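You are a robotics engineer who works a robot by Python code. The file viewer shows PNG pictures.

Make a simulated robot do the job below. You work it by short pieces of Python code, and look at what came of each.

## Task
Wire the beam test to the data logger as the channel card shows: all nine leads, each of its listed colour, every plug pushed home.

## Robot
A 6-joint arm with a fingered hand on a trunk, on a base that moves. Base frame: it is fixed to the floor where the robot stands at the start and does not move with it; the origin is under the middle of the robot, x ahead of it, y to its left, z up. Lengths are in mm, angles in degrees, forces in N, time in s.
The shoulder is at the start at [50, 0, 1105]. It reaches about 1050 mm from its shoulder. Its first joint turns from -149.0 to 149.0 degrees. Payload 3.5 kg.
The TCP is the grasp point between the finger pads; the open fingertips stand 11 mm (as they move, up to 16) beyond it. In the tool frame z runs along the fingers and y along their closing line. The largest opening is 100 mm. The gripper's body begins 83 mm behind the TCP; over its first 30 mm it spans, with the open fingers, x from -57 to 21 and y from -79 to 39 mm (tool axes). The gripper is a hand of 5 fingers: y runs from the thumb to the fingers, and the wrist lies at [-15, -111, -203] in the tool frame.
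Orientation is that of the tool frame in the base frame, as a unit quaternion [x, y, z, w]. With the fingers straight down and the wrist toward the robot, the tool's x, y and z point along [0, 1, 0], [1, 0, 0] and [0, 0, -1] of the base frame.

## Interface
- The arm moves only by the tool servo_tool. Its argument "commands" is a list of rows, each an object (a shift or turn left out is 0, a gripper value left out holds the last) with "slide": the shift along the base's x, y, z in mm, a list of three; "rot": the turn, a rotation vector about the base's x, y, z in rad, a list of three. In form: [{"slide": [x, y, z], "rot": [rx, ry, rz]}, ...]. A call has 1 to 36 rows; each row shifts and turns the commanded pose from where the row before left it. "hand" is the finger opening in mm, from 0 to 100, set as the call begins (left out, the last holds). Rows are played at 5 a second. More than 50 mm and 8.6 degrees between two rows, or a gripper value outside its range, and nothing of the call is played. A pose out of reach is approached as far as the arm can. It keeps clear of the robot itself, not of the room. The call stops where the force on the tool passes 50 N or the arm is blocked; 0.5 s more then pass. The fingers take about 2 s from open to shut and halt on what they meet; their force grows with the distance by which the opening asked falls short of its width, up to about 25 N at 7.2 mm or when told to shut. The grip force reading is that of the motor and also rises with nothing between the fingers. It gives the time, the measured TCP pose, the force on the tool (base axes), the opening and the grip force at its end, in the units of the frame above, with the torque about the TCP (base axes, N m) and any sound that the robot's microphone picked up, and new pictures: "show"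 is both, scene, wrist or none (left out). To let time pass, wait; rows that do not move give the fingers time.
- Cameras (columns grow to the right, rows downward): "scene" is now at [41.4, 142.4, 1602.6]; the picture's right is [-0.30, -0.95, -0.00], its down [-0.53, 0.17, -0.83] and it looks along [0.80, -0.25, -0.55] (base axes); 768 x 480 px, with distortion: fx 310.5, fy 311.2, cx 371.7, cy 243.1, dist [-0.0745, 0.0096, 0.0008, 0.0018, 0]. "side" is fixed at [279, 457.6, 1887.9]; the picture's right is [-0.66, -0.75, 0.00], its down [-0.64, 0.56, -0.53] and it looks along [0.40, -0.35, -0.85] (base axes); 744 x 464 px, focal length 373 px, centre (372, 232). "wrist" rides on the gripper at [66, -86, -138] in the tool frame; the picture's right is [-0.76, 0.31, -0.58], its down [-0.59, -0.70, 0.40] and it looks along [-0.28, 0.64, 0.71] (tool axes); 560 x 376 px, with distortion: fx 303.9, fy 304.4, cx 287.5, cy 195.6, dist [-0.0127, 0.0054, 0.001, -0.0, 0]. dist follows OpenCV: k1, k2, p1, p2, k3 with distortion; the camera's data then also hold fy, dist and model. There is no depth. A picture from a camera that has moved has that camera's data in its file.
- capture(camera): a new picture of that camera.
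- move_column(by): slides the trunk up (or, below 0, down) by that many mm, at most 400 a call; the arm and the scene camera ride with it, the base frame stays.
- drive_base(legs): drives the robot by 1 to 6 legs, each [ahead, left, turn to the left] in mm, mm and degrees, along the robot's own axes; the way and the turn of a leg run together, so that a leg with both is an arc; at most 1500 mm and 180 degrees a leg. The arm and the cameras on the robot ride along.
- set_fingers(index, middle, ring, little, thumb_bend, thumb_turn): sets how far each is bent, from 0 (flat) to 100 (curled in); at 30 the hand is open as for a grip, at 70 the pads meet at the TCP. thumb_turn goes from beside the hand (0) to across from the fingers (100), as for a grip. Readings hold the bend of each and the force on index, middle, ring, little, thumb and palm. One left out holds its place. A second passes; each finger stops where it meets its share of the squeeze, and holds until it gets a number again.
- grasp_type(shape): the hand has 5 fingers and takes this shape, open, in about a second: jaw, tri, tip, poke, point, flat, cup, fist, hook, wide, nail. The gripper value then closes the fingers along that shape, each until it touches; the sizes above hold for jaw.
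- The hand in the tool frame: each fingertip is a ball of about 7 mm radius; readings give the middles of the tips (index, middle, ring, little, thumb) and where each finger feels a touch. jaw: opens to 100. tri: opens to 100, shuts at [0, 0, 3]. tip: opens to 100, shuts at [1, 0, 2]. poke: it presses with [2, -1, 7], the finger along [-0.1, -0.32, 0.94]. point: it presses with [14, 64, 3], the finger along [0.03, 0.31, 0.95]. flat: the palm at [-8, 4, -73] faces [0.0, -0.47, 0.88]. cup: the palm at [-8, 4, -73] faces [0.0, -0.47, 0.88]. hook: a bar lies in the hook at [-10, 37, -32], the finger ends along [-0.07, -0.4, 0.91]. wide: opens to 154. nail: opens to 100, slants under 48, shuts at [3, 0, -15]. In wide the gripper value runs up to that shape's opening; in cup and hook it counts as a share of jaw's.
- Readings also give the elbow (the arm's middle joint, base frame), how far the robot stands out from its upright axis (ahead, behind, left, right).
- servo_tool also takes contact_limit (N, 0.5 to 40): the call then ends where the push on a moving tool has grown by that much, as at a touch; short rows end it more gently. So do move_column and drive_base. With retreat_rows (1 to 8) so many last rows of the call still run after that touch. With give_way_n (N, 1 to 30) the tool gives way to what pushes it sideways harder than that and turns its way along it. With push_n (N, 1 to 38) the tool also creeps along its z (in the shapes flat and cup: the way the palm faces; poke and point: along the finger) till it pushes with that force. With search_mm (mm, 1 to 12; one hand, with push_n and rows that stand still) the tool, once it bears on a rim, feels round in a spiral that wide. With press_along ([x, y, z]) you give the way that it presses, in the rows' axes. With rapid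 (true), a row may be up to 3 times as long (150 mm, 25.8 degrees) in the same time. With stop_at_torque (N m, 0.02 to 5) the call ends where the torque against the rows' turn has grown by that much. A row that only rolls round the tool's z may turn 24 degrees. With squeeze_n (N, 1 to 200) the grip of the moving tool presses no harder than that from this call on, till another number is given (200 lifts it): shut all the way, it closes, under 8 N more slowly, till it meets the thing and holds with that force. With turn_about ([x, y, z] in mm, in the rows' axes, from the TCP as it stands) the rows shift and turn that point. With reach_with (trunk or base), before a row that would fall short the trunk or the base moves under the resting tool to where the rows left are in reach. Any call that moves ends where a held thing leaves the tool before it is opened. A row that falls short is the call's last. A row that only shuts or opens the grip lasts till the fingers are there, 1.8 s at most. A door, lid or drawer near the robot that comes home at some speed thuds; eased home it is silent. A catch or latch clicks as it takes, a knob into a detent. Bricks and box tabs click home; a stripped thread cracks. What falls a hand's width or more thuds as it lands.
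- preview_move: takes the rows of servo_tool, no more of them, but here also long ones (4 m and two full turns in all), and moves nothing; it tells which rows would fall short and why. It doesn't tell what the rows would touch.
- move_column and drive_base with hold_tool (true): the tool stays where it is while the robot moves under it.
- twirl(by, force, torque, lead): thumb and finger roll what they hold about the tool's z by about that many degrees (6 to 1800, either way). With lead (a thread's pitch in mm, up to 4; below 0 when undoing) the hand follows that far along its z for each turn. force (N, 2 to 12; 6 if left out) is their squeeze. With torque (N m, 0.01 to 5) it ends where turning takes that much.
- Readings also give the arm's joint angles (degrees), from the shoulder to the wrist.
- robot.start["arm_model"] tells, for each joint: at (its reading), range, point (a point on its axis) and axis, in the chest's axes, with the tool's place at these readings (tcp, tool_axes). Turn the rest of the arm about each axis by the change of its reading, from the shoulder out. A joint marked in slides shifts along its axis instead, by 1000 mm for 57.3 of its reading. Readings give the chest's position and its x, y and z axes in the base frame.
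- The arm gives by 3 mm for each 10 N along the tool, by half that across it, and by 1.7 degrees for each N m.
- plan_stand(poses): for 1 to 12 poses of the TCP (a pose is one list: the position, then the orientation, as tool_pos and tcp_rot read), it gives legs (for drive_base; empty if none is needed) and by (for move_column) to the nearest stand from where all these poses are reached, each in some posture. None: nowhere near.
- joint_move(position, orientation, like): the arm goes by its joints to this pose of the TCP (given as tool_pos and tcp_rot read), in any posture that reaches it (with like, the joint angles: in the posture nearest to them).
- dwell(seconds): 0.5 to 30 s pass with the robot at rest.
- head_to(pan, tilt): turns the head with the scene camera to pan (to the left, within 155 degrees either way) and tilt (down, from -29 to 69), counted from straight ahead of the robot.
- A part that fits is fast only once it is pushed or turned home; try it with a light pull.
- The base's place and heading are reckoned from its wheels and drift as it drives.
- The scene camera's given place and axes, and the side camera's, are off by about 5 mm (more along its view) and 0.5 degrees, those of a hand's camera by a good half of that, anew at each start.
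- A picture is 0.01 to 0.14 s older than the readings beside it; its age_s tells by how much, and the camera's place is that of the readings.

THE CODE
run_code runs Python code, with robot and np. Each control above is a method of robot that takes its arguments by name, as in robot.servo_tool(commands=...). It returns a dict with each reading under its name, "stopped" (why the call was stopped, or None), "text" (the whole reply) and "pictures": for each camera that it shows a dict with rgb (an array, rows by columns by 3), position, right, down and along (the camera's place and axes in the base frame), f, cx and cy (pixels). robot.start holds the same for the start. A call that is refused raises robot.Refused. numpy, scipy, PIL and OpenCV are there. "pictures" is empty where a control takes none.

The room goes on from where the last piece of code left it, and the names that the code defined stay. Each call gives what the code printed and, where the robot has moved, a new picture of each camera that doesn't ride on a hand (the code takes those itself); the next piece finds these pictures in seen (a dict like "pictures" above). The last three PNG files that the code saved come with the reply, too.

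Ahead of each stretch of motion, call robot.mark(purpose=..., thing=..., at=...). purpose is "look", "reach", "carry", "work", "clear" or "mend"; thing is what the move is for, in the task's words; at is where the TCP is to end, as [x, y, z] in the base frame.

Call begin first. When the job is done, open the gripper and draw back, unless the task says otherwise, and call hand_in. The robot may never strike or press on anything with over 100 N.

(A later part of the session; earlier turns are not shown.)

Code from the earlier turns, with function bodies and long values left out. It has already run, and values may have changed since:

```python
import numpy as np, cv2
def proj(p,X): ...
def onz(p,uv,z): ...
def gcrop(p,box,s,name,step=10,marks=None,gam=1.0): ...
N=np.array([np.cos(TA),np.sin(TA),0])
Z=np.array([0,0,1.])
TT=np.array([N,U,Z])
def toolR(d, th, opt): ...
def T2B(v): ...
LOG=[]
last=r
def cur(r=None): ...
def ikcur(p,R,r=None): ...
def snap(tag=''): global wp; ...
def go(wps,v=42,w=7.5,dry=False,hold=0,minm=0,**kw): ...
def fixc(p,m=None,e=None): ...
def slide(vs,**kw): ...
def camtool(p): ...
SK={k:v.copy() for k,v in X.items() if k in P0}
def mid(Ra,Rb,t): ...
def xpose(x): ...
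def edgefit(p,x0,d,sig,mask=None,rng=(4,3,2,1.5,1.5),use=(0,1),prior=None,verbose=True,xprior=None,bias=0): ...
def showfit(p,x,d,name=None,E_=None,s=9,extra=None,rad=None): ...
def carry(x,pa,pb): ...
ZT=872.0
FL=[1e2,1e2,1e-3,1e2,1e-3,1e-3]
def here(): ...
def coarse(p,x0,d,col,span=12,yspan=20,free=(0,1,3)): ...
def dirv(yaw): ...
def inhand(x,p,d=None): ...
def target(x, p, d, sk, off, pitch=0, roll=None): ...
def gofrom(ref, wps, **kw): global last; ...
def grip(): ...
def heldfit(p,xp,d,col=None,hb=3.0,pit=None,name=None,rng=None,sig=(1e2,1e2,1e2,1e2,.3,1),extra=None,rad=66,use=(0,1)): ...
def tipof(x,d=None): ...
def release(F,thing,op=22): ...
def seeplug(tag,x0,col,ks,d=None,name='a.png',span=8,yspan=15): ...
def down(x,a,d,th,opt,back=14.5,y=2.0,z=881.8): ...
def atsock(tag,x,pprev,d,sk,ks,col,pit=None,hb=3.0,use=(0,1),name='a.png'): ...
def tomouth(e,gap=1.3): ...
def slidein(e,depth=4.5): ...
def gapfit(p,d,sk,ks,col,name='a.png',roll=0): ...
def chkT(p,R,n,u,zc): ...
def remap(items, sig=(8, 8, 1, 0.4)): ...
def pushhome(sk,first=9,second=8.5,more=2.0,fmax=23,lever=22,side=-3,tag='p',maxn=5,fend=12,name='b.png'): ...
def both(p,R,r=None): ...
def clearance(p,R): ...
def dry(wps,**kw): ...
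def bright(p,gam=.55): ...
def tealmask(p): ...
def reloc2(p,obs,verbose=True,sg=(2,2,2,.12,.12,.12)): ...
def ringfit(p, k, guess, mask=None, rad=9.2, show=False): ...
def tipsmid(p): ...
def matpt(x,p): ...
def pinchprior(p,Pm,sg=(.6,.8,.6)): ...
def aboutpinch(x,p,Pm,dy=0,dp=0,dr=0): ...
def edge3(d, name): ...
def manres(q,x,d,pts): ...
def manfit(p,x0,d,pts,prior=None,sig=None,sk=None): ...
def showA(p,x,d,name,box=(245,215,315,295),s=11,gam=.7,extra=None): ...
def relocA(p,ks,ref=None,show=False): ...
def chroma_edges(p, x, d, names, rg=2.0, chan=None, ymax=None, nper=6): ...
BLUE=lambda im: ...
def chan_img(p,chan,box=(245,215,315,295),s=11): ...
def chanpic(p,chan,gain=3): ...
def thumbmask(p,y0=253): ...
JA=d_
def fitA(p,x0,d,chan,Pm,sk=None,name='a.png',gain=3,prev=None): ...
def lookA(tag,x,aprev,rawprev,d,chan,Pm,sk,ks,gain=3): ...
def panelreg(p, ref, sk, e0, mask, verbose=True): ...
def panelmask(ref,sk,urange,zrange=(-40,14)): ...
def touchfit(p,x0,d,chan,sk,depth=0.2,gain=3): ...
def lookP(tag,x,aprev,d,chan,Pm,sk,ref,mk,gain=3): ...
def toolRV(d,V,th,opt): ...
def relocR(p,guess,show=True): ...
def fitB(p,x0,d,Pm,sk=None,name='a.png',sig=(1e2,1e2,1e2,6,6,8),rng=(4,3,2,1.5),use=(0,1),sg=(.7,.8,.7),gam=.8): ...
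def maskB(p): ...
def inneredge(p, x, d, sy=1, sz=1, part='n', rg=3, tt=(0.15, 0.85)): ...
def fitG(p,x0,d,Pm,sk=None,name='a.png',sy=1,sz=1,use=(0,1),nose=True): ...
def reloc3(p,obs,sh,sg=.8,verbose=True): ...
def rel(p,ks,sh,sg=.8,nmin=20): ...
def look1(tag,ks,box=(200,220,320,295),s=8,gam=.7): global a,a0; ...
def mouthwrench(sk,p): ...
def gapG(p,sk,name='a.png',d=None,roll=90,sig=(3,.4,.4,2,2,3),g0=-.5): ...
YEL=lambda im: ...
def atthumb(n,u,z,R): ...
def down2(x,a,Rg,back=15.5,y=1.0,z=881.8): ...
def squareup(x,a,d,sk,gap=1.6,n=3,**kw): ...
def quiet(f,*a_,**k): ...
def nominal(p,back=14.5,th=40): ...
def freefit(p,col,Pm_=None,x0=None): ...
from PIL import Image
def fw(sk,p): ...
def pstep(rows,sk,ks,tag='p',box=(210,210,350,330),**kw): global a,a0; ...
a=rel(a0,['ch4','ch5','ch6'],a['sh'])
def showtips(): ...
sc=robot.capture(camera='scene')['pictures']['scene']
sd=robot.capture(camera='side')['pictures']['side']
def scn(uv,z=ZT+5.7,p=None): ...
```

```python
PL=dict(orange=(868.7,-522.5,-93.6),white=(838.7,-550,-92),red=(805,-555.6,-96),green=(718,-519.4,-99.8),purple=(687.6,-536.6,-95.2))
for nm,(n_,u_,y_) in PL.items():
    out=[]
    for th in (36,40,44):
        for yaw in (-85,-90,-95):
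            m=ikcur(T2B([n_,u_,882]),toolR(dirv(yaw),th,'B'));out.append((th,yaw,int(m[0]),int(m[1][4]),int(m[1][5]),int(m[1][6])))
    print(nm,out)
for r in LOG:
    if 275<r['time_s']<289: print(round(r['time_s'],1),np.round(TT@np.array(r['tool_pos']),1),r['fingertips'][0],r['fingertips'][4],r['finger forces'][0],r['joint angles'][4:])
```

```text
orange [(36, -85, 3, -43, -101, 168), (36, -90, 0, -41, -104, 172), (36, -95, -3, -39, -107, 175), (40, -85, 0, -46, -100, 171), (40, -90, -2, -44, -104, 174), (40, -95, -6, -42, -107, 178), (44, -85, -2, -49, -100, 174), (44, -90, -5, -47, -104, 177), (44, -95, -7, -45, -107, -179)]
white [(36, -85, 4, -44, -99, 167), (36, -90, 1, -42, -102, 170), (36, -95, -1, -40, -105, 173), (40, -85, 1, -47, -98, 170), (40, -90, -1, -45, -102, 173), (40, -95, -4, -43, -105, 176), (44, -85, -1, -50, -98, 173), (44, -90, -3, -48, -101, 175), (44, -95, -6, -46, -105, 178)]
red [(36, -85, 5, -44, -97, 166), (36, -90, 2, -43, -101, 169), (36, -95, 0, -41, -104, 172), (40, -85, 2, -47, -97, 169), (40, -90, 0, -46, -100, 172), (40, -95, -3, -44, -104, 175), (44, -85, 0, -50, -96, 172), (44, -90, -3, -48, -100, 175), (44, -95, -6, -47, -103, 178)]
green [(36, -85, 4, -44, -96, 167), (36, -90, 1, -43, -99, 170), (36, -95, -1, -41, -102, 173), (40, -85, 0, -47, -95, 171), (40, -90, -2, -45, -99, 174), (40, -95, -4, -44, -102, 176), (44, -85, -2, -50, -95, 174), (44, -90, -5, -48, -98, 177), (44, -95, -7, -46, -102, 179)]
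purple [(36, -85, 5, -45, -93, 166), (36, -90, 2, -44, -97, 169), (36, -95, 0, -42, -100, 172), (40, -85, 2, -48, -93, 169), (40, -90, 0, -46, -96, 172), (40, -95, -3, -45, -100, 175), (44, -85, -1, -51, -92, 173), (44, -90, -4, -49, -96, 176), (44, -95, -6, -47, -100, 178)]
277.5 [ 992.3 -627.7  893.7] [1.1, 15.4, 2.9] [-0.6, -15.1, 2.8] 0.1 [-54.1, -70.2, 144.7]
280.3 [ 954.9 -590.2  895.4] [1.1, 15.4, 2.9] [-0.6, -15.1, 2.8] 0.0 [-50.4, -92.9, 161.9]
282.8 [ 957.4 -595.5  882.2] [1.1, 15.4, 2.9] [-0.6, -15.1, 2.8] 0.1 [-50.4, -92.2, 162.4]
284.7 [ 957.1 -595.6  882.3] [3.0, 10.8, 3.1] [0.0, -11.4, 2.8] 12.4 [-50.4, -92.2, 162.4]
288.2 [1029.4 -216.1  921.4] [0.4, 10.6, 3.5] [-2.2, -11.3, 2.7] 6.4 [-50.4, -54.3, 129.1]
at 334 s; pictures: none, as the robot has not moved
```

```python
def pregrasp(n_,u_,y_,yaw,th=39,h=15,back=15.5):
    Rg=toolR(dirv(yaw),th,'B');c_=T2B([n_,u_,877.7])-dirv(y_)*(back-13.4);p=c_-Rg@np.array([0,1.,3.]);p[2]=881.8+h;return p,Rg
robot.mark(purpose='clear',thing='yellow plug in CH3',at=[float(v) for v in cur()[0]+T2B([-22,0,14])])
r=slide([[-6,0,0],[-7,0,1],[-6,0,5],[-4,0,9]],hand=16)
a0=snap('y_done');a=rel(a0,['ch4','ch5','ch6'],a['sh']);xg=gapfit(a,JA,'ch3',None,None,roll=15)
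pg,Rg=pregrasp(*PL['orange'],-86);p0,Rc=cur()
wps=[(T2B([975,-265,968]),mid(Rc,Rg,.2)),(T2B([890,-470,935]),mid(Rc,Rg,.85)),(pg,Rg)]
dry(wps)
```

```text
time_s:334.8 | opening:13.1 | gripper_force:0.2 | finger forces:[0.0, 0.0, 0.1, 0.0, 0.1, 0.0]
   table [1018.  -220.8  934.1] F [-0.1 -0.2 -0.4] M [-0.023, -0.016, 0.02]
reloc ['ch4', 'ch5', 'ch6'] shift [-0.8  3.  -0. ] rot [0.06, 0.1, -0.05] res [-0.1, -0.2, 0.0, 0.1, 0.1, 0.2]
y_done fit [1067.5 -214.7  917.2    0.4    0.    21.8] sd [0.2 0.2 0.2 0.5 1.3 1.3] n 47 med|e| 0.16 mean -0.09
   gap ch3 0.8 side 1.2
13 [(48.5, 'log', 1), (66.4, 'log', 1), (81.2, 'log', 1), (87.4, 'table', 6), (87.1, 'table', 6), (85.3, 'table', 6), (82.2, 'table', 6), (77.6, 'table', 6), (71.6, 'table', 6), (64.3, 'table', 6), (54.3, 'table', 6), (30.9, 'table', 6), (18.9, 'table', 6)]
[[-20, -44, 128], [-32, -64, 145], [-39, -80, 155], [-43, -94, 163], [-45, -103, 171], [-45, -103, 171]] margin 1
every row is in reach
fingertips at the last pose, as now bent (base frame): [[938.0, -356.0, 895.0], [956.0, -321.0, 917.0], [956.0, -304.0, 914.0], [952.0, -292.0, 914.0], [964.0, -349.0, 895.0]]
at 335 s; pictures: scene, side, a.png
```

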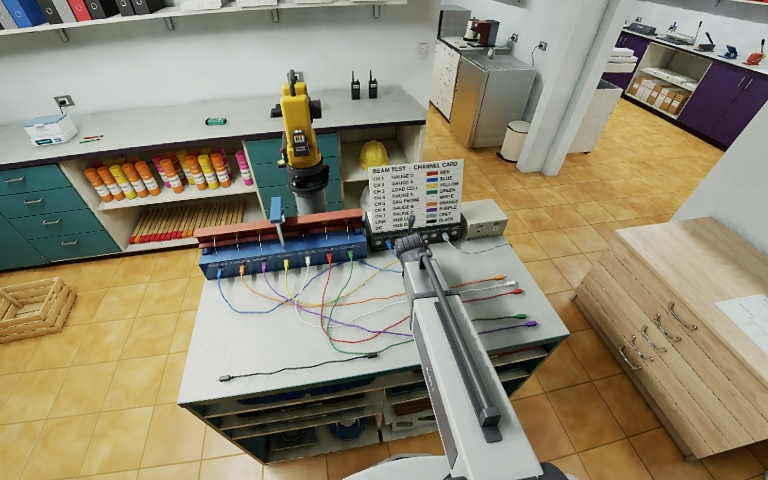

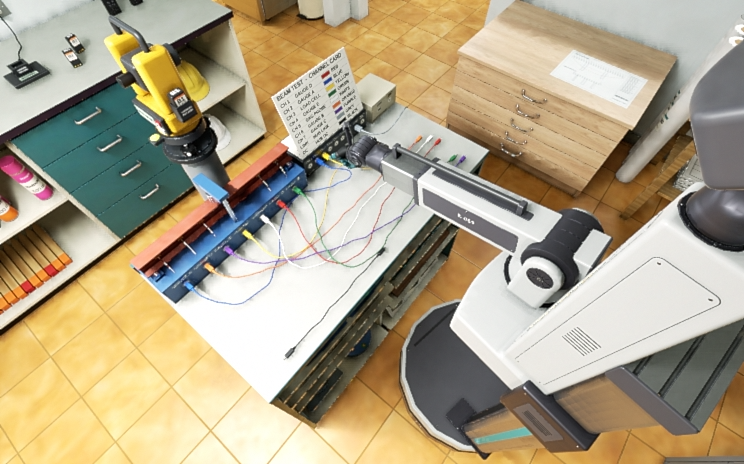

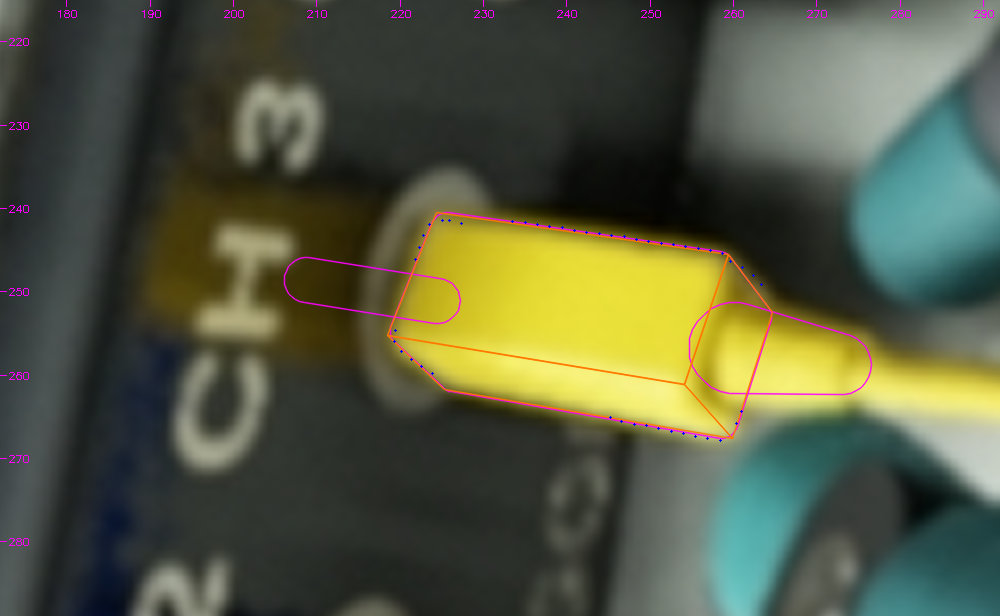

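```python
for r0 in (0,-15,15):
    xb=gapfit(a,JA,'ch2',None,None,roll=r0,name='b.png')
gcrop(bright(a,.8),(170,220,290,330),8,'z.png',marks=proj(fixc(a),[SK[k] for k in SK]));
```

```text
y_done fit [1067.9 -181.1  917.2   -1.1   -0.3   -2.4] sd [0.2 0.2 0.2 0.6 1.4 1.5] n 31 med|e| 0.29 mean -0.08
   gap ch2 0.7 side 0.9
y_done fit [1067.9 -181.3  917.2   -1.8   -0.3   -3.7] sd [0.2 0.2 0.2 0.6 1.4 1.6] n 31 med|e| 0.27 mean 0.01
   gap ch2 0.7 side 0.6
y_done fit [1067.9 -181.   917.1    1.2    0.4   11.9] sd [0.2 0.2 0.2 0.6 1.5 1.7] n 47 med|e| 0.55 mean 0.52
   gap ch2 0.8 side 0.9
at 335 s; pictures: b.png, z.png
```

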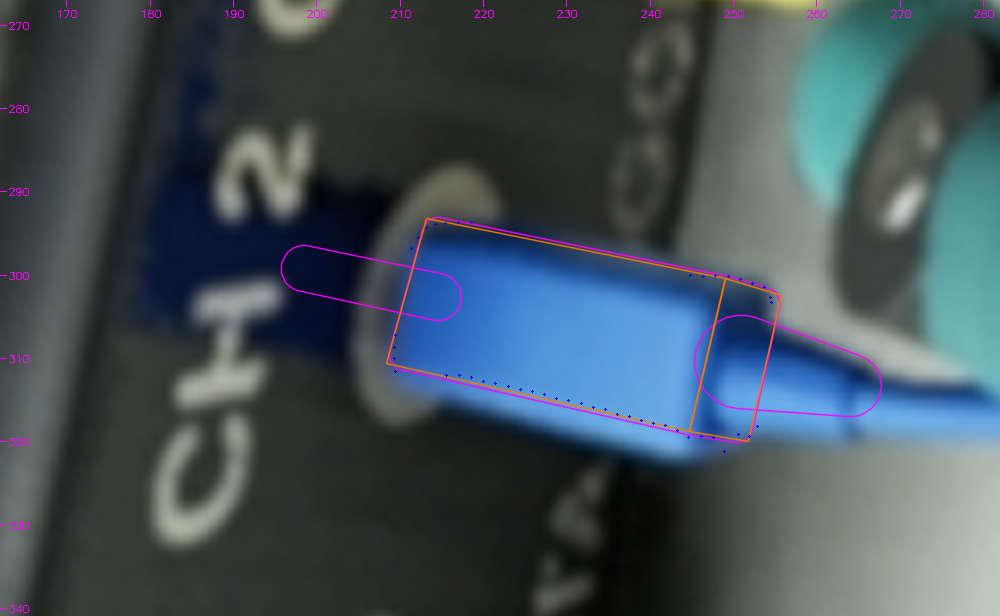

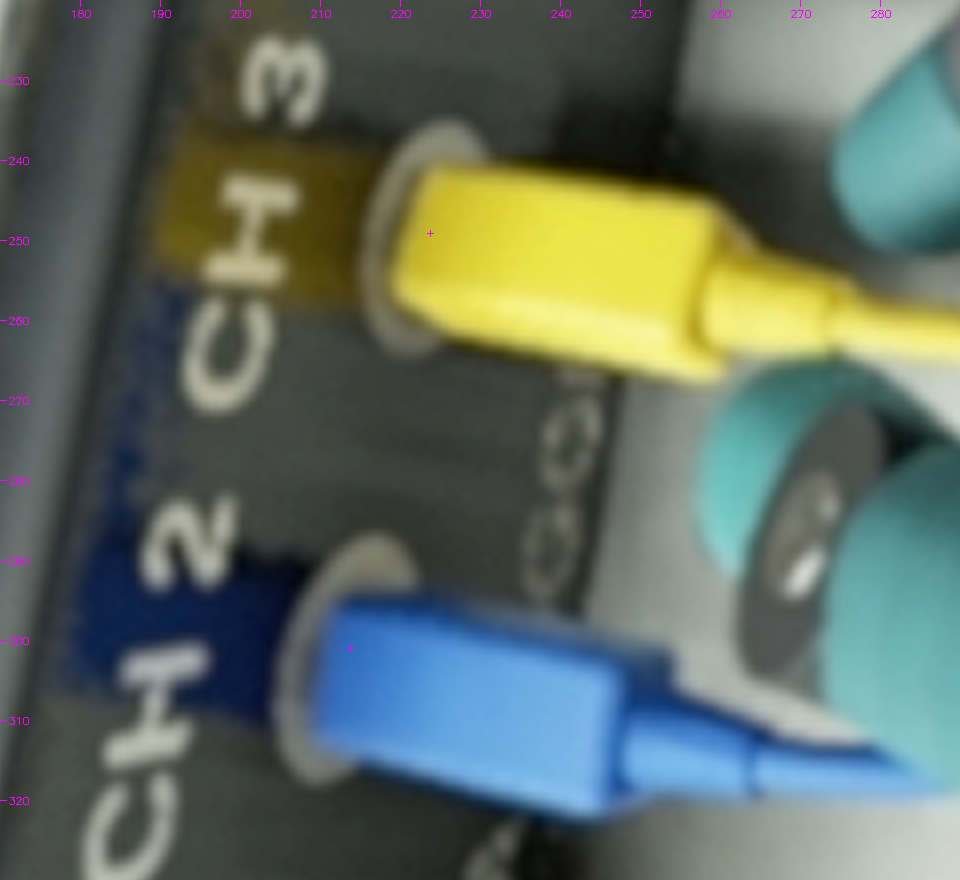

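```python
robot.mark(purpose='reach',thing='orange plug (logger end)',at=[float(v) for v in pg])
r=go(wps,hand=17)
a=snap('or_pre');print(FL)
def x_from(n_,u_,y_): return np.r_[np.array([n_,u_,877.7])+TT@dirv(y_)*13.4,y_,0,0]
x0=coarse(a,x_from(*PL['orange']),JA,'orange');print(x0)
x,E_=edgefit(a,x0,JA,FL);showfit(a,x,JA,'a.png',E_,rad=80);
```

```text
time_s:337.8 | opening:15.1 | gripper_force:0.0 | finger forces:[0.0, 0.0, 0.0, 0.1, 0.0, 0.0]
   table [ 871.  -520.3  898.5] err [ 1.3 -1.9  1.7] [ 0.1  0.  -0.1] F [-0.1 -0.5  0. ]
[100.0, 100.0, 0.001, 100.0, 0.001, 0.001]
[ 868.7 -539.4  877.7  -88.6   -0.     0. ]
or_pre fit [ 870.4 -538.1  877.7  -88.2   -0.    -0. ] sd [0.2 0.1 0.  1.1 0.  0. ] n 26 med|e| 0.22 mean -0.14
at 338 s; pictures: scene, side, a.png
```

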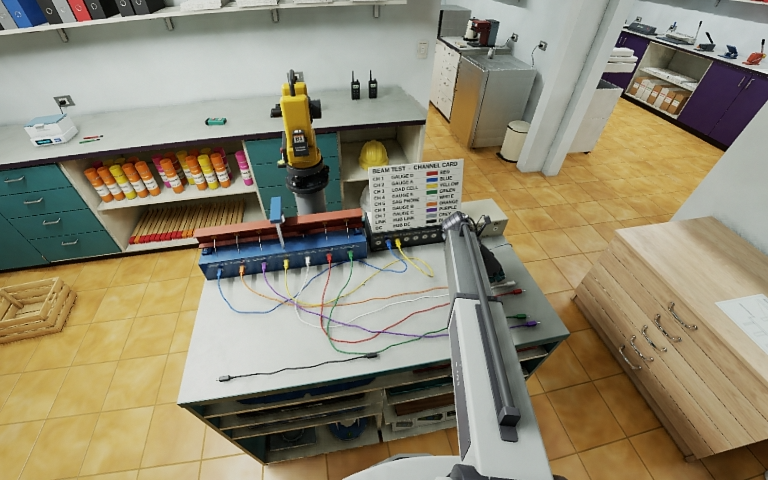

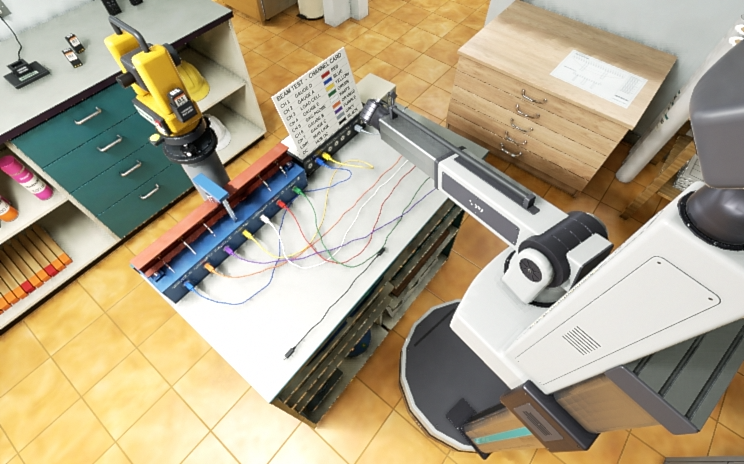

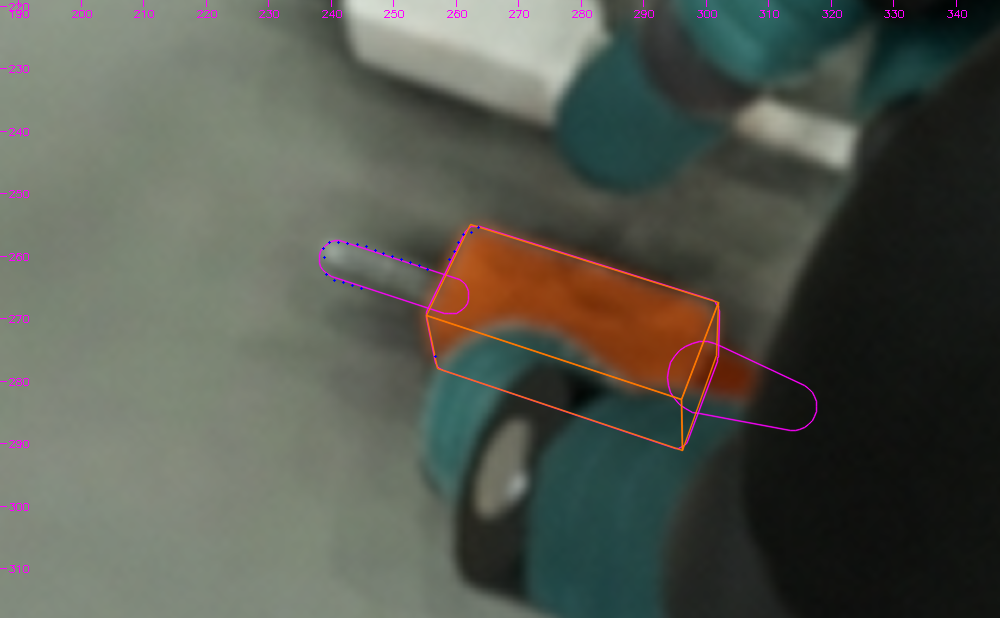

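```python
r=down2(x,a,Rg,back=16.5,y=1.0,z=881.8)
r=grip();print(r['finger forces'],TT@np.array(r['force']))
b_=snap('or_grip')
x1=heldfit(b_,x,JA,'orange',hb=None) if False else None
```

```text
time_s:339.3 | opening:15.6 | gripper_force:0.0 | finger forces:[0.0, 0.1, 0.1, 0.0, 3.3, 0.1]
   moved [ -1.    0.8 -16.4] F [-0.1 -0.3  4. ] [None, None, None, None, [-3.9, -17.0, 12.0]] [ 870.2 -516.8  881.4]
time_s:340.6 | opening:10.1 | gripper_force:11.0 | finger forces:[9.5, 0.0, 0.1, 0.1, 9.9, 0.0]
   table [ 869.8 -517.3  881.4] F [-0.4  0.1  1.5] M [-0.014, 0.033, -0.02]
[0.7, 13.1, 2.8] [0.4, -7.9, 2.3] [[1.2, 9.9, 2.8], None, None, None, [1.4, -3.6, 2.2]]
[9.5, 0.0, 0.1, 0.1, 9.9, 0.0] [-0.4  0.1  1.5]
(p, xp, d, col=None, hb=3.0, pit=None, name=None, rng=None, sig=(100.0, 100.0, 100.0, 100.0, 0.3, 1), extra=None, rad=66, use=(0, 1))
at 341 s; pictures: scene, side
```

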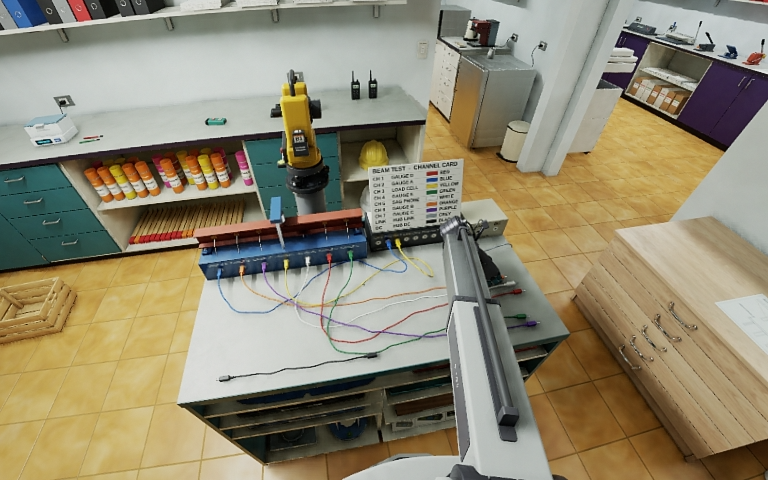

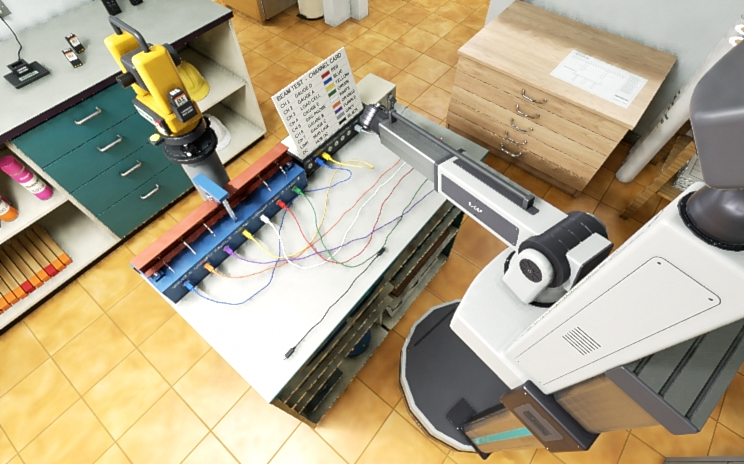

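```python
xg,E_=edgefit(bright(b_,.8),x,JA,FL,rng=(5,4,3,2,1.5));showfit(bright(b_,.8),xg,JA,'a.png',E_,rad=62);inhand(xg,b_,JA);Pm=matpt(xg,b_);print(Pm)
def carryplan(x,p,sk,off=9,via=None,d=None,du=-3.2):
    d=d or JA
    pt,Rt=target(x,p,d,sk,off,pitch=0);pt=pt+T2B([0,du,0.3]);p0,Rc=camtool(p)
    return pt,Rt,p0,Rc
pt,Rt,p0,Rc=carryplan(xg,b_,'ch6');print(TT@pt)
wps=[(p0+T2B([3,6,22]),Rc),(T2B([930,-430,945]),mid(Rc,Rt,.35)),(T2B([985,-335,938]),mid(Rc,Rt,.85)),(pt-N*12+Z*1,Rt),(pt,Rt)]
dry(wps,v=32,w=6.5)
```

```text
or_grip fit [ 868.6 -538.1  877.7  -84.2   -0.     0. ] sd [0.1 0.1 0.  0.5 0.  0. ] n 52 med|e| 0.33 mean -0.11
   centre in tool [3.2 2.5 7.1] tcp [ 869.3 -517.6  881.2]
[-18.4   0.    1.9]
[1023.4 -317.9  921. ]
15 [(21.8, 'table', 6), (38.1, 'table', 6), (50.9, 'table', 6), (60.4, 'table', 6), (65.9, 'table', 6), (67.0, 'table', 6), (66.7, 'table', 6), (66.1, 'table', 6), (65.2, 'table', 6), (63.9, 'table', 6), (62.3, 'table', 6), (60.3, 'table', 6), (53.5, 'table', 6), (44.3, 'table', 6), (33.1, 'log', 1)]
[[-45, -103, 171], [-49, -96, 161], [-52, -84, 152], [-53, -71, 142], [-51, -55, 130], [-49, -49, 125]] margin 1
every row is in reach
fingertips at the last pose, as now bent (base frame): [[1069.0, -138.0, 918.0], [1032.0, -116.0, 944.0], [1015.0, -115.0, 942.0], [1003.0, -118.0, 945.0], [1066.0, -118.0, 919.0]]
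at 341 s; pictures: scene, side, a.png
```

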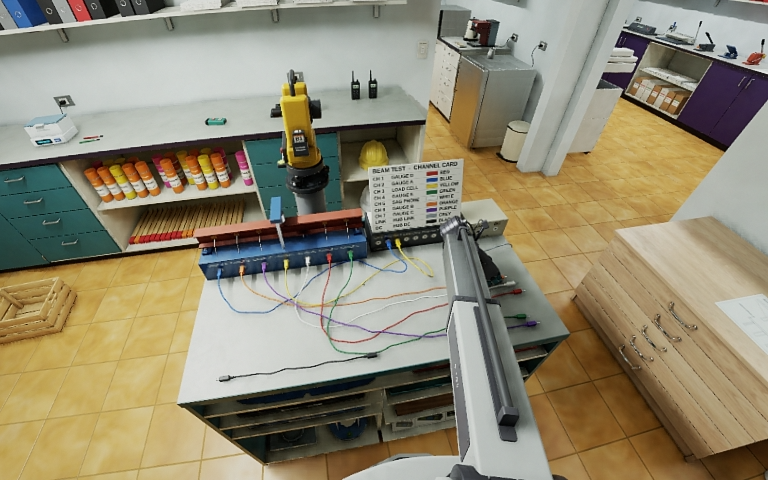

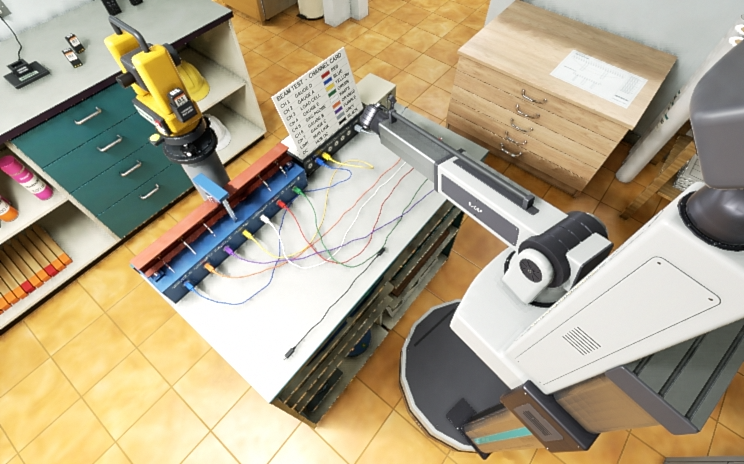

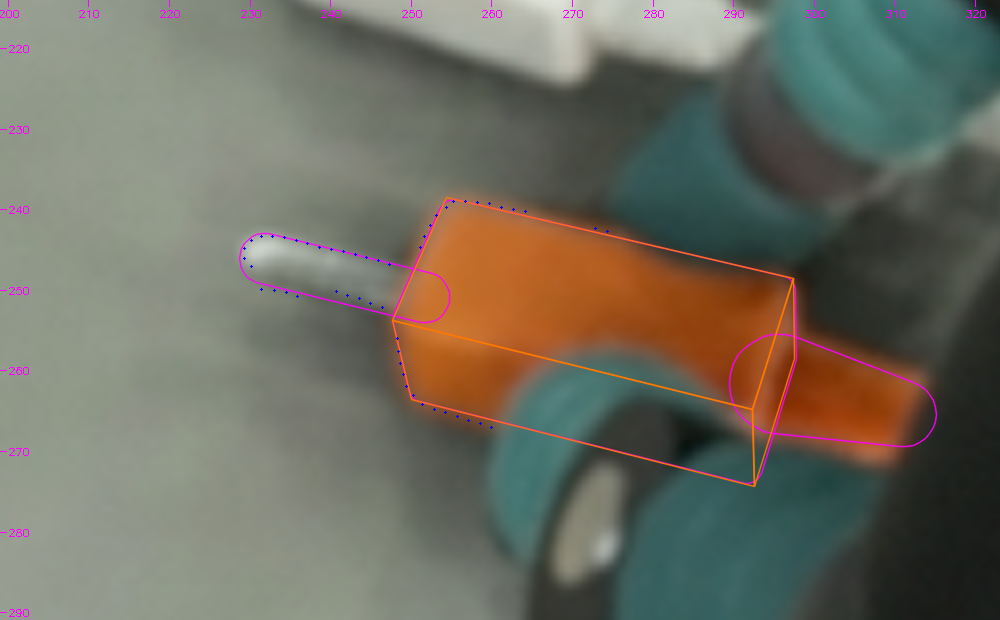

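```python
robot.mark(purpose='carry',thing='orange plug to CH6',at=[float(v) for v in pt+N*23])
r=gofrom(b_,wps,v=32,w=6.5)
a0=snap('or_1');a=rel(a0,['ch4','ch5','ch6','ch7','dc'],[0,3,.5])
x1,e=fitB(a,carry(xg,b_,a),JA,Pm,'ch6')
```

```text
time_s:344.1 | opening:9.2 | gripper_force:10.6 | finger forces:[11.5, 0.1, 0.0, 0.0, 11.4, 0.0]
   table [1022.8 -316.   919.9] err [-0.6  1.9 -1.1] [-0.2  0.1 -0.3] F [ 0.1 -0.4 -0.3]
reloc ['ch4', 'ch5', 'ch6', 'ch7', 'dc'] shift [-0.7  1.8  0.6] rot [0.03, 0.03, -0.23] res [-0.1, -0.1, 0.0, -0.1, -0.0, 0.1, 0.1, -0.0, 0.1, 0.1]
or_1 fit [1043.1 -317.5  916.2   -3.7   -1.9    3.7] sd [0.2 0.3 0.5 0.9 1.4 2.7] n 58 med|e| 0.25 mean 0.13
  e [9.7 0.6 1.5] prior [ 0.1 -0.2  0.7] tips [0.7, 13.1, 2.8] [2.9, -7.6, 2.2]
at 344 s; pictures: scene, side, a.png
```

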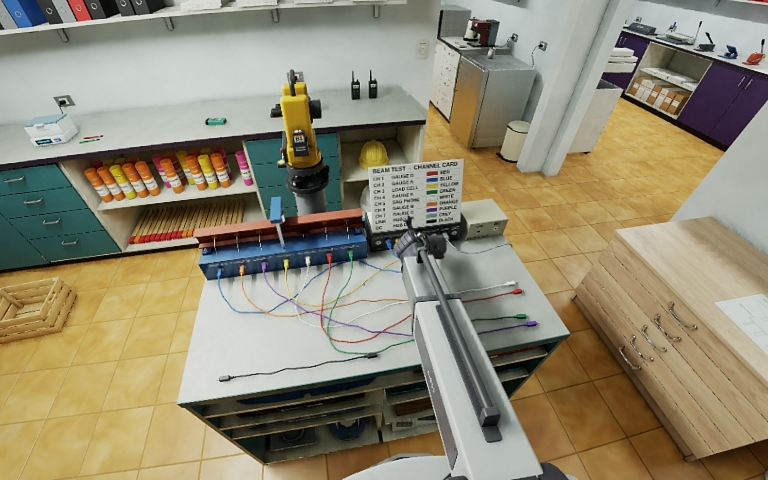

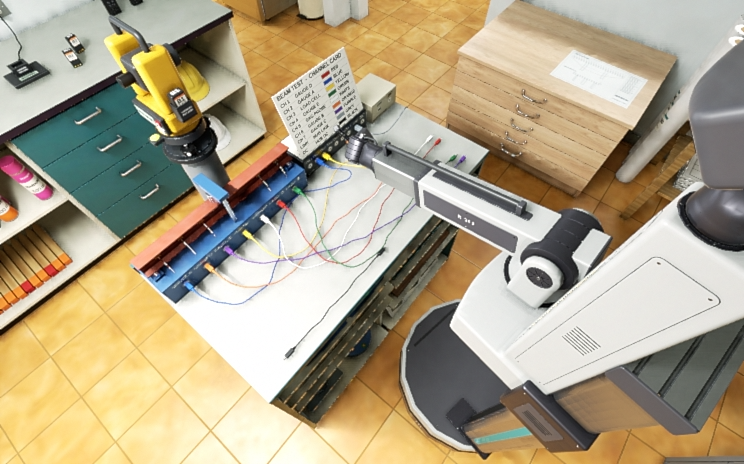

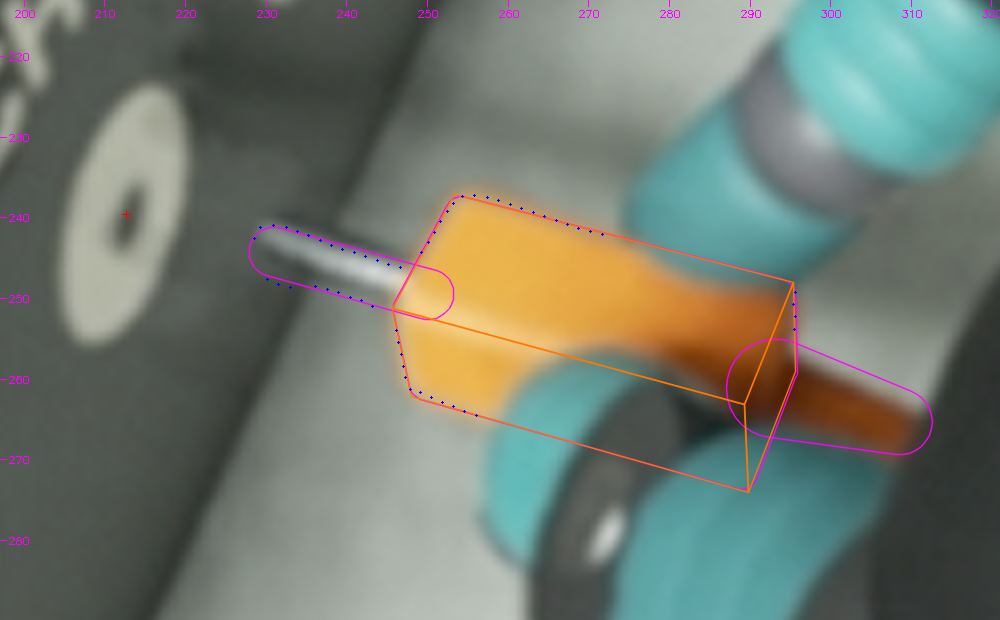

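```python
for gam in (.6,.8,1.0):
    for use in ((0,1),(0,)):
        xx,_=edgefit(bright(b_,gam),xg,JA,(1e2,1e2,1e2,6,6,8),rng=(2,1.5,1.5),prior=pinchprior(b_,Pm,(.7,.8,.7)),mask=maskB(b_),use=use)
        xx,_=edgefit(bright(a,gam),x1,JA,(1e2,1e2,1e2,6,6,8),rng=(2,1.5,1.5),prior=pinchprior(a,Pm,(.7,.8,.7)),mask=maskB(a),use=use);print('   e',TT@(SK['ch6']-tipof(xx,JA)))
print(TT@camtool(a)[0])
im1=gcrop(bright(b_,.7),(220,225,320,280),10,None);im2=gcrop(bright(a,.7),(220,225,320,280),10,None);Image.fromarray(np.vstack([im1,im2])).save('z.png')
```

```text
or_grip fit [ 868.5 -538.   877.6  -85.4   -2.1    7.8] sd [0.3 0.2 0.5 0.7 1.  3.1] n 61 med|e| 0.19 mean -0.03
or_1 fit [1043.2 -317.6  916.1   -4.1   -2.4    4.3] sd [0.2 0.3 0.6 1.  1.4 2.7] n 56 med|e| 0.25 mean 0.07
   e [9.6 0.8 1.7]
or_grip fit [ 868.8 -538.   877.9  -83.6   -1.2    6.7] sd [0.4 0.2 0.6 1.5 2.  3.4] n 36 med|e| 0.19 mean -0.12
or_1 fit [1043.2 -318.1  916.1   -7.8   -2.2    5.8] sd [0.2 0.3 0.6 1.1 1.8 2.6] n 36 med|e| 0.05 mean -0.02
   e [9.7 2.2 1.6]
or_grip fit [ 868.5 -538.   877.6  -85.3   -2.     7.5] sd [0.3 0.2 0.5 0.7 1.  3. ] n 61 med|e| 0.17 mean -0.08
or_1 fit [1043.1 -317.6  916.1   -4.1   -2.6    4.8] sd [0.2 0.3 0.5 0.9 1.3 2.7] n 57 med|e| 0.24 mean 0.08
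   e [9.7 0.8 1.8]
or_grip fit [ 868.8 -538.   877.9  -84.4   -0.8    6.6] sd [0.4 0.2 0.6 1.4 2.  3.3] n 36 med|e| 0.15 mean -0.12
or_1 fit [1043.1 -318.   916.2   -7.3   -1.9    5.8] sd [0.2 0.3 0.6 1.2 1.8 2.6] n 36 med|e| 0.05 mean -0.03
   e [9.8 2.  1.4]
or_grip fit [ 868.5 -538.1  877.5  -85.4   -2.1    6.7] sd [0.3 0.2 0.5 0.7 1.  2.9] n 61 med|e| 0.17 mean -0.06
or_1 fit [1043.1 -317.4  916.3   -3.8   -2.     4.4] sd [0.2 0.3 0.5 1.  1.4 2.7] n 57 med|e| 0.24 mean 0.06
   e [9.7 0.6 1.4]
or_grip fit [ 868.7 -538.   877.7  -84.8   -1.2    6.4] sd [0.4 0.2 0.6 1.4 2.  3.1] n 36 med|e| 0.16 mean -0.14
or_1 fit [1043.1 -317.9  916.3   -7.    -1.8    6. ] sd [0.2 0.3 0.6 1.2 1.8 2.7] n 35 med|e| 0.04 mean -0.03
   e [9.8 1.8 1.4]
[1021.7 -313.7  919.8]
at 344 s; pictures: z.png
```

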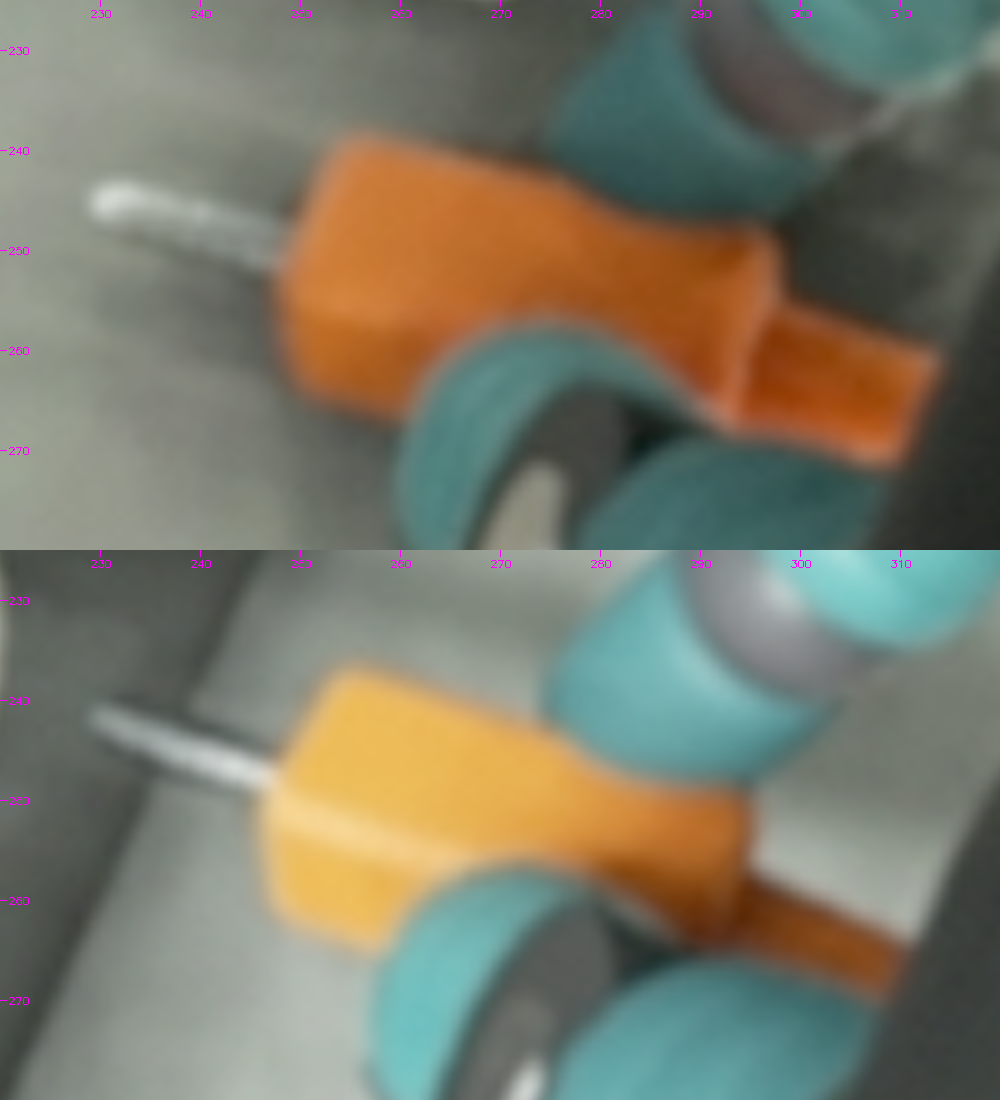

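```python
def fitP(p,x0,Pm,sk,pit=0,d=None,name='a.png',gam=.8,sp=.5,rng=(3,2,1.5,1.5),use=(0,1),rad=62):
    d=d or JA;x0=np.array(x0,float);x0[4]=pit;pb=bright(p,gam)
    x,E_=edgefit(pb,x0,d,(1e2,1e2,1e2,6,sp,8),rng=rng,prior=pinchprior(p,Pm,(.7,.8,.35)),mask=maskB(p),use=use)
    e=TT@(SK[sk]-tipof(x,d));print('  e',e,'prior',pinchprior(p,Pm,(1,1,1))(x),'tips',p['r']['fingertips'][0],p['r']['fingertips'][4],'tcp',TT@camtool(p)[0])
    if name: showfit(pb,x,d,name,E_,rad=rad,extra=[SK[sk]])
    return x,e
def squareup2(x,a,d,sk,gap=1.8,yawres=-1.5,**kw):
    xx=np.array(x);t=tipof(x,d);xx[3]-=yawres;o,R=xpose(xx);xx[:3]+=TT@(t-tipof(xx,d))
    return squareup(xx,a,d,sk,gap,**kw)
x1,e=fitP(a,x1,Pm,'ch6',name=None)
r=squareup2(x1,a,JA,'ch6')
ap=a;a0=snap('or_2');a=rel(a0,['ch4','ch5','ch6','ch7','dc'],a['sh'])
x2,e=fitP(a,carry(x1,ap,a),Pm,'ch6',rad=45)
```

```text
or_1 fit [1043.  -317.1  916.9   -2.7   -0.2    2.8] sd [0.1 0.2 0.3 0.5 0.5 2.5] n 57 med|e| 0.28 mean 0.1
  e [ 9.8 -0.1  0.3] prior [-0.  -0.3  0.2] tips [0.7, 13.1, 2.8] [2.9, -7.6, 2.2] tcp [1021.7 -313.7  919.8]
   step [ 8.  -0.5  0.3] [0.  0.  0.7]
time_s:345.2 | opening:15.4 | gripper_force:10.9 | finger forces:[8.8, 0.0, 0.0, 0.0, 8.9, 0.0]
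reloc ['ch4', 'ch5', 'ch6', 'ch7', 'dc'] shift [-0.8  3.   0.4] rot [0.08, 0.02, -0.18] res [-0.1, -0.1, -0.1, 0.1, -0.0, 0.2, 0.1, -0.0, 0.2, -0.0]
or_2 fit [1052.7 -318.   917.9   -6.    -0.1    8.1] sd [0.1 0.2 0.3 0.5 0.5 2.7] n 63 med|e| 0.23 mean -0.12
  e [ 0.1  1.7 -0.6] prior [-0.2 -0.7  0.1] tips [0.7, 13.1, 2.8] [3.6, -8.1, 2.3] tcp [1031.3 -314.5  920.6]
at 345 s; pictures: scene, side, a.png
```

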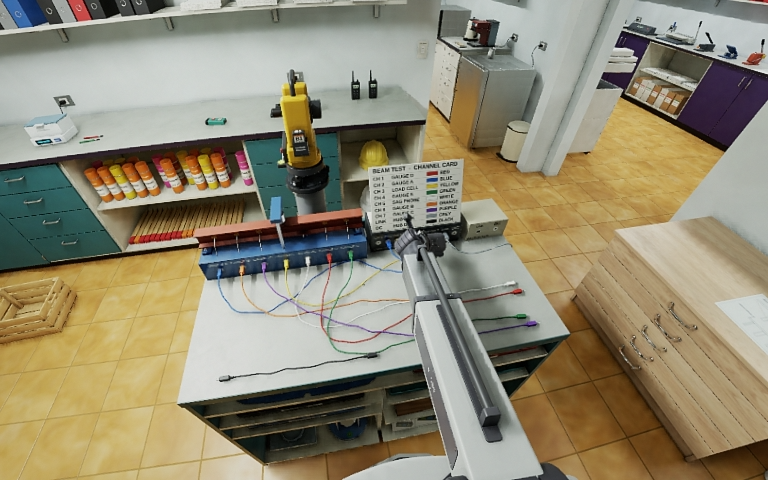

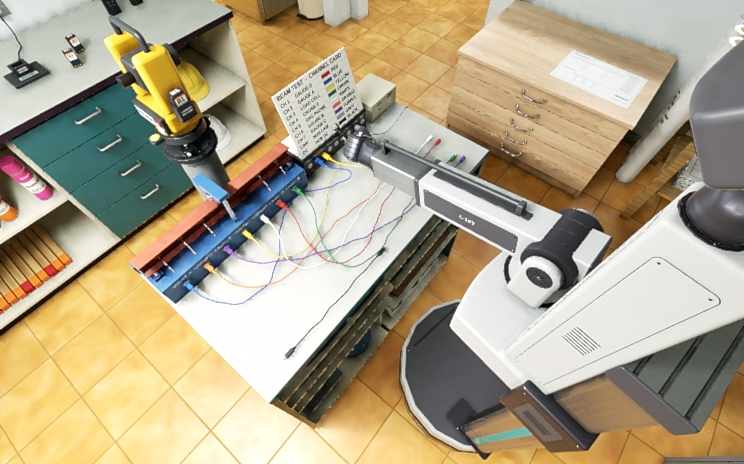

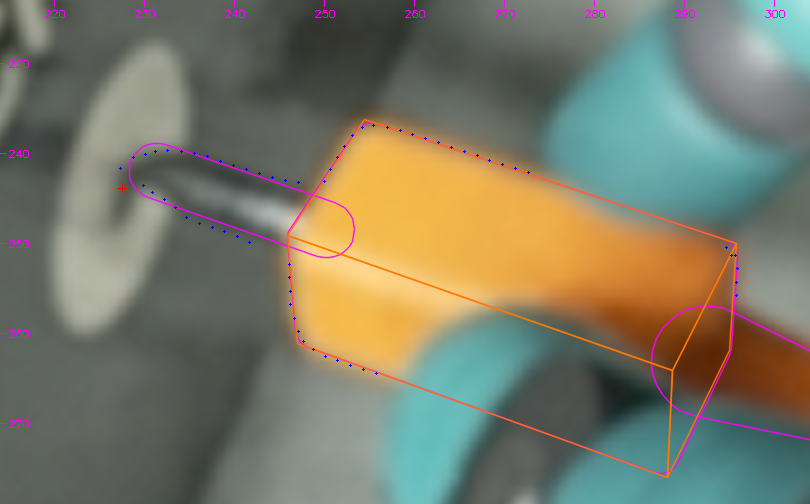

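```python
print(TT@np.array(last['force']))
r=slide([[-.8,.9,-.3],[0,.8,-.3],[1.5,0,0],[1.8,0,0],[1.8,-.3,0]],contact_limit=2.5)
ap=a;a0=snap('or_3');a=rel(a0,['ch4','ch5','ch7','dc'],a['sh'])
x3,e=fitP(a,carry(x2,ap,a),Pm,'ch6',rad=45,use=(0,),sp=1.5);mouthwrench('ch6',a)
```

```text
[0.2 0.3 0.6]
time_s:346.6 | opening:15.5 | gripper_force:11.0 | finger forces:[9.0, 0.0, 0.1, 0.0, 8.7, 0.0]
   table [1037.2 -316.2  918.6] F [-2.9  0.1 -0.5] M [-0.008, 0.012, -0.01]
reloc ['ch4', 'ch5', 'ch7', 'dc'] shift [-0.8  2.2  0.8] rot [0.06, 0.0, -0.27] res [-0.2, -0.1, 0.0, -0.1, 0.1, 0.0, 0.2, 0.1]
or_3 fit [1056.6 -317.   916.7   -5.4   -1.2    8. ] sd [0.1 0.3 0.4 1.1 1.2 2.9] n 37 med|e| 0.17 mean -0.08
  e [-3.8  0.5  0.8] prior [-0.3 -0.1 -0. ] tips [0.7, 13.1, 2.8] [2.4, -8.9, 2.5] tcp [1035.8 -313.4  920.3]
   F [-2.9  0.1 -0.5] r [31.4 -4.4 -3.1] couple [-11. -13.  -1.] tips [0.7, 13.1, 2.8] [2.4, -8.9, 2.5] 9.0 8.7 [[1.2, 9.1, 3.2], None, None, None, [1.2, -2.9, 2.1]]
at 347 s; pictures: scene, side, a.png
```

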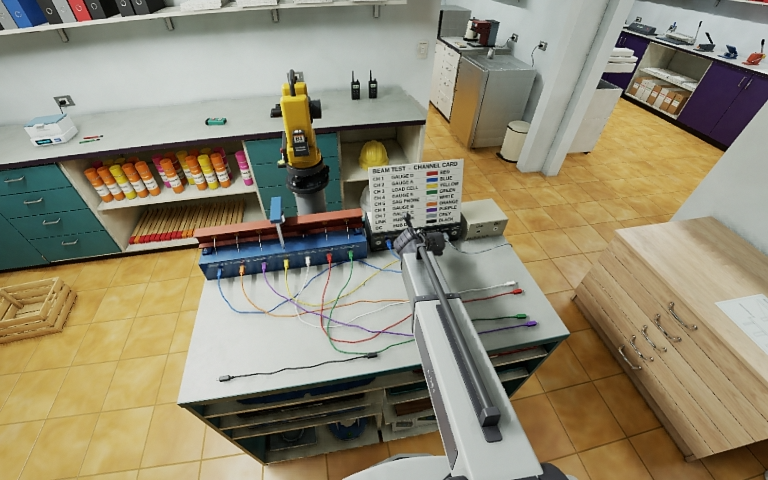

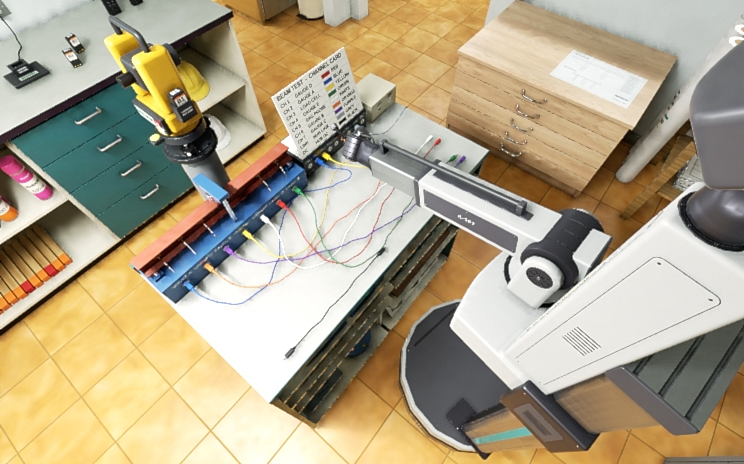

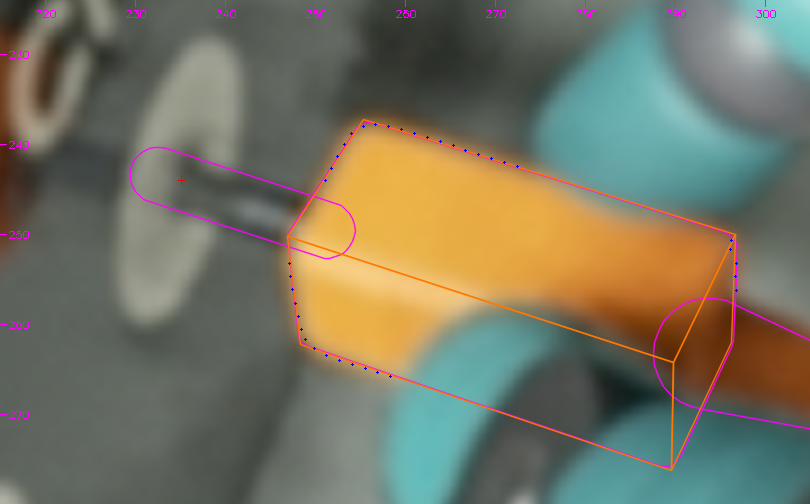

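```python
def pushauto(sk,ks,first=(7,0,.6),box=(210,205,350,325),nmax=5,fend=12,fmax=19.5,adv=5.0):
    global a,a0
    f=np.array(first,float);heard=False
    rows=[f*[.3,.5,.4],f*[.4,.5,.4],f*[.3,0,.2]]
    for i in range(nmax):
        r=slide([list(v) for v in rows]);heard|=bool(r.get('heard'))
        a0=snap('p');a=rel(a0,ks,a['sh']);F,C=mouthwrench(sk,a);print('   tcp',TT@camtool(a)[0])
        if heard and -F[0]>fend: break
        if not heard and (r['fingertips'][4][0]<-5 or -F[0]>fmax or np.hypot(C[1],C[2])>170): print('STOP');break
        du=float(np.clip(-C[2]/60,-1.8,1.8));dz=float(np.clip(C[1]/60,-1.8,1.8))
        d=adv if not heard else float(np.clip((fend+2.5+F[0])/2.0,1,4))
        if not heard and -F[0]>13: d=3.5
        rows=[[d*.3,du*.6,dz*.6],[d*.4,du*.4,dz*.4+.2],[d*.3,0,0]] if not heard else [[d*.6,0,0],[d*.4,0,0]]
    gcrop(a,box,7,'z.png',marks=proj(fixc(a),[SK[k] for k in SK]));return F,heard
robot.mark(purpose='work',thing='push orange plug home in CH6',at=[float(v) for v in cur()[0]+T2B([11,0,0])])
F,heard=pushauto('ch6',['ch4','ch5','ch7','dc'],first=(7.5,-1.2,.6))
```

```text
time_s:347.6 | opening:15.4 | gripper_force:25.2 | finger forces:[19.9, 0.0, 0.0, 0.1, 19.7, 0.0]
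   table [1042.  -318.3  921.7] F [-4.8 -0.5 -0.1] M [0.017, 0.038, -0.02]
reloc ['ch4', 'ch5', 'ch7', 'dc'] shift [-1.   2.1  0.1] rot [0.08, 0.03, -0.21] res [-0.1, -0.1, 0.0, -0.0, 0.0, 0.2, 0.2, 0.0]
   F [-4.8 -0.5 -0.1] r [26.1 -2.3 -4.7] couple [19. 13.  5.] tips [0.9, 12.5, 3.1] [1.3, -9.4, 1.5] 19.9 19.7 [[0.5, 7.3, 2.6], None, None, None, [1.0, -4.6, 1.7]]
   tcp [1041.1 -315.5  921.8]
time_s:348.4 | opening:14.8 | gripper_force:25.0 | finger forces:[22.1, 0.0, 0.0, 0.0, 21.9, 0.0]
   table [1043.9 -318.3  922.2] F [-12.6  -0.8  -1.3] M [0.029, 0.046, -0.08]
reloc ['ch5', 'ch7', 'dc'] shift [-1.2  2.3  0.4] rot [0.05, 0.01, -0.26] res [-0.2, -0.1, 0.0, 0.1, 0.3, 0.0]
   F [-12.6  -0.8  -1.3] r [24.1 -1.9 -5.7] couple [ 31. -57. -37.] tips [0.9, 12.5, 3.1] [-1.2, -7.9, 2.4] 22.1 21.9 [[0.7, 8.3, 3.0], None, None, None, [-0.1, -4.2, 2.0]]
   tcp [1043.1 -316.   922.8]
time_s:349.3 | opening:14.8 | gripper_force:25.1 | finger forces:[22.9, 0.0, 0.0, 0.1, 22.6, 0.0] | heard:snap
   table [1050.2 -318.8  920.6] F [-13.8   0.   -0.1] M [-0.054, 0.04, -0.07]
reloc ['ch5', 'ch7', 'dc'] shift [-0.9  2.5  1. ] rot [0.04, -0.02, -0.2] res [-0.2, -0.1, 0.1, 0.1, 0.2, 0.0]
   F [-13.8   0.   -0.1] r [18.5 -2.6 -4.5] couple [-54. -24. -34.] tips [0.9, 12.5, 3.1] [0.0, -8.5, 0.9] 22.9 22.6 [[0.9, 9.0, 3.0], None, None, None, [0.2, -3.2, 1.7]]
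   tcp [1048.8 -315.2  921.7]
at 349 s; pictures: scene, side, z.png
```

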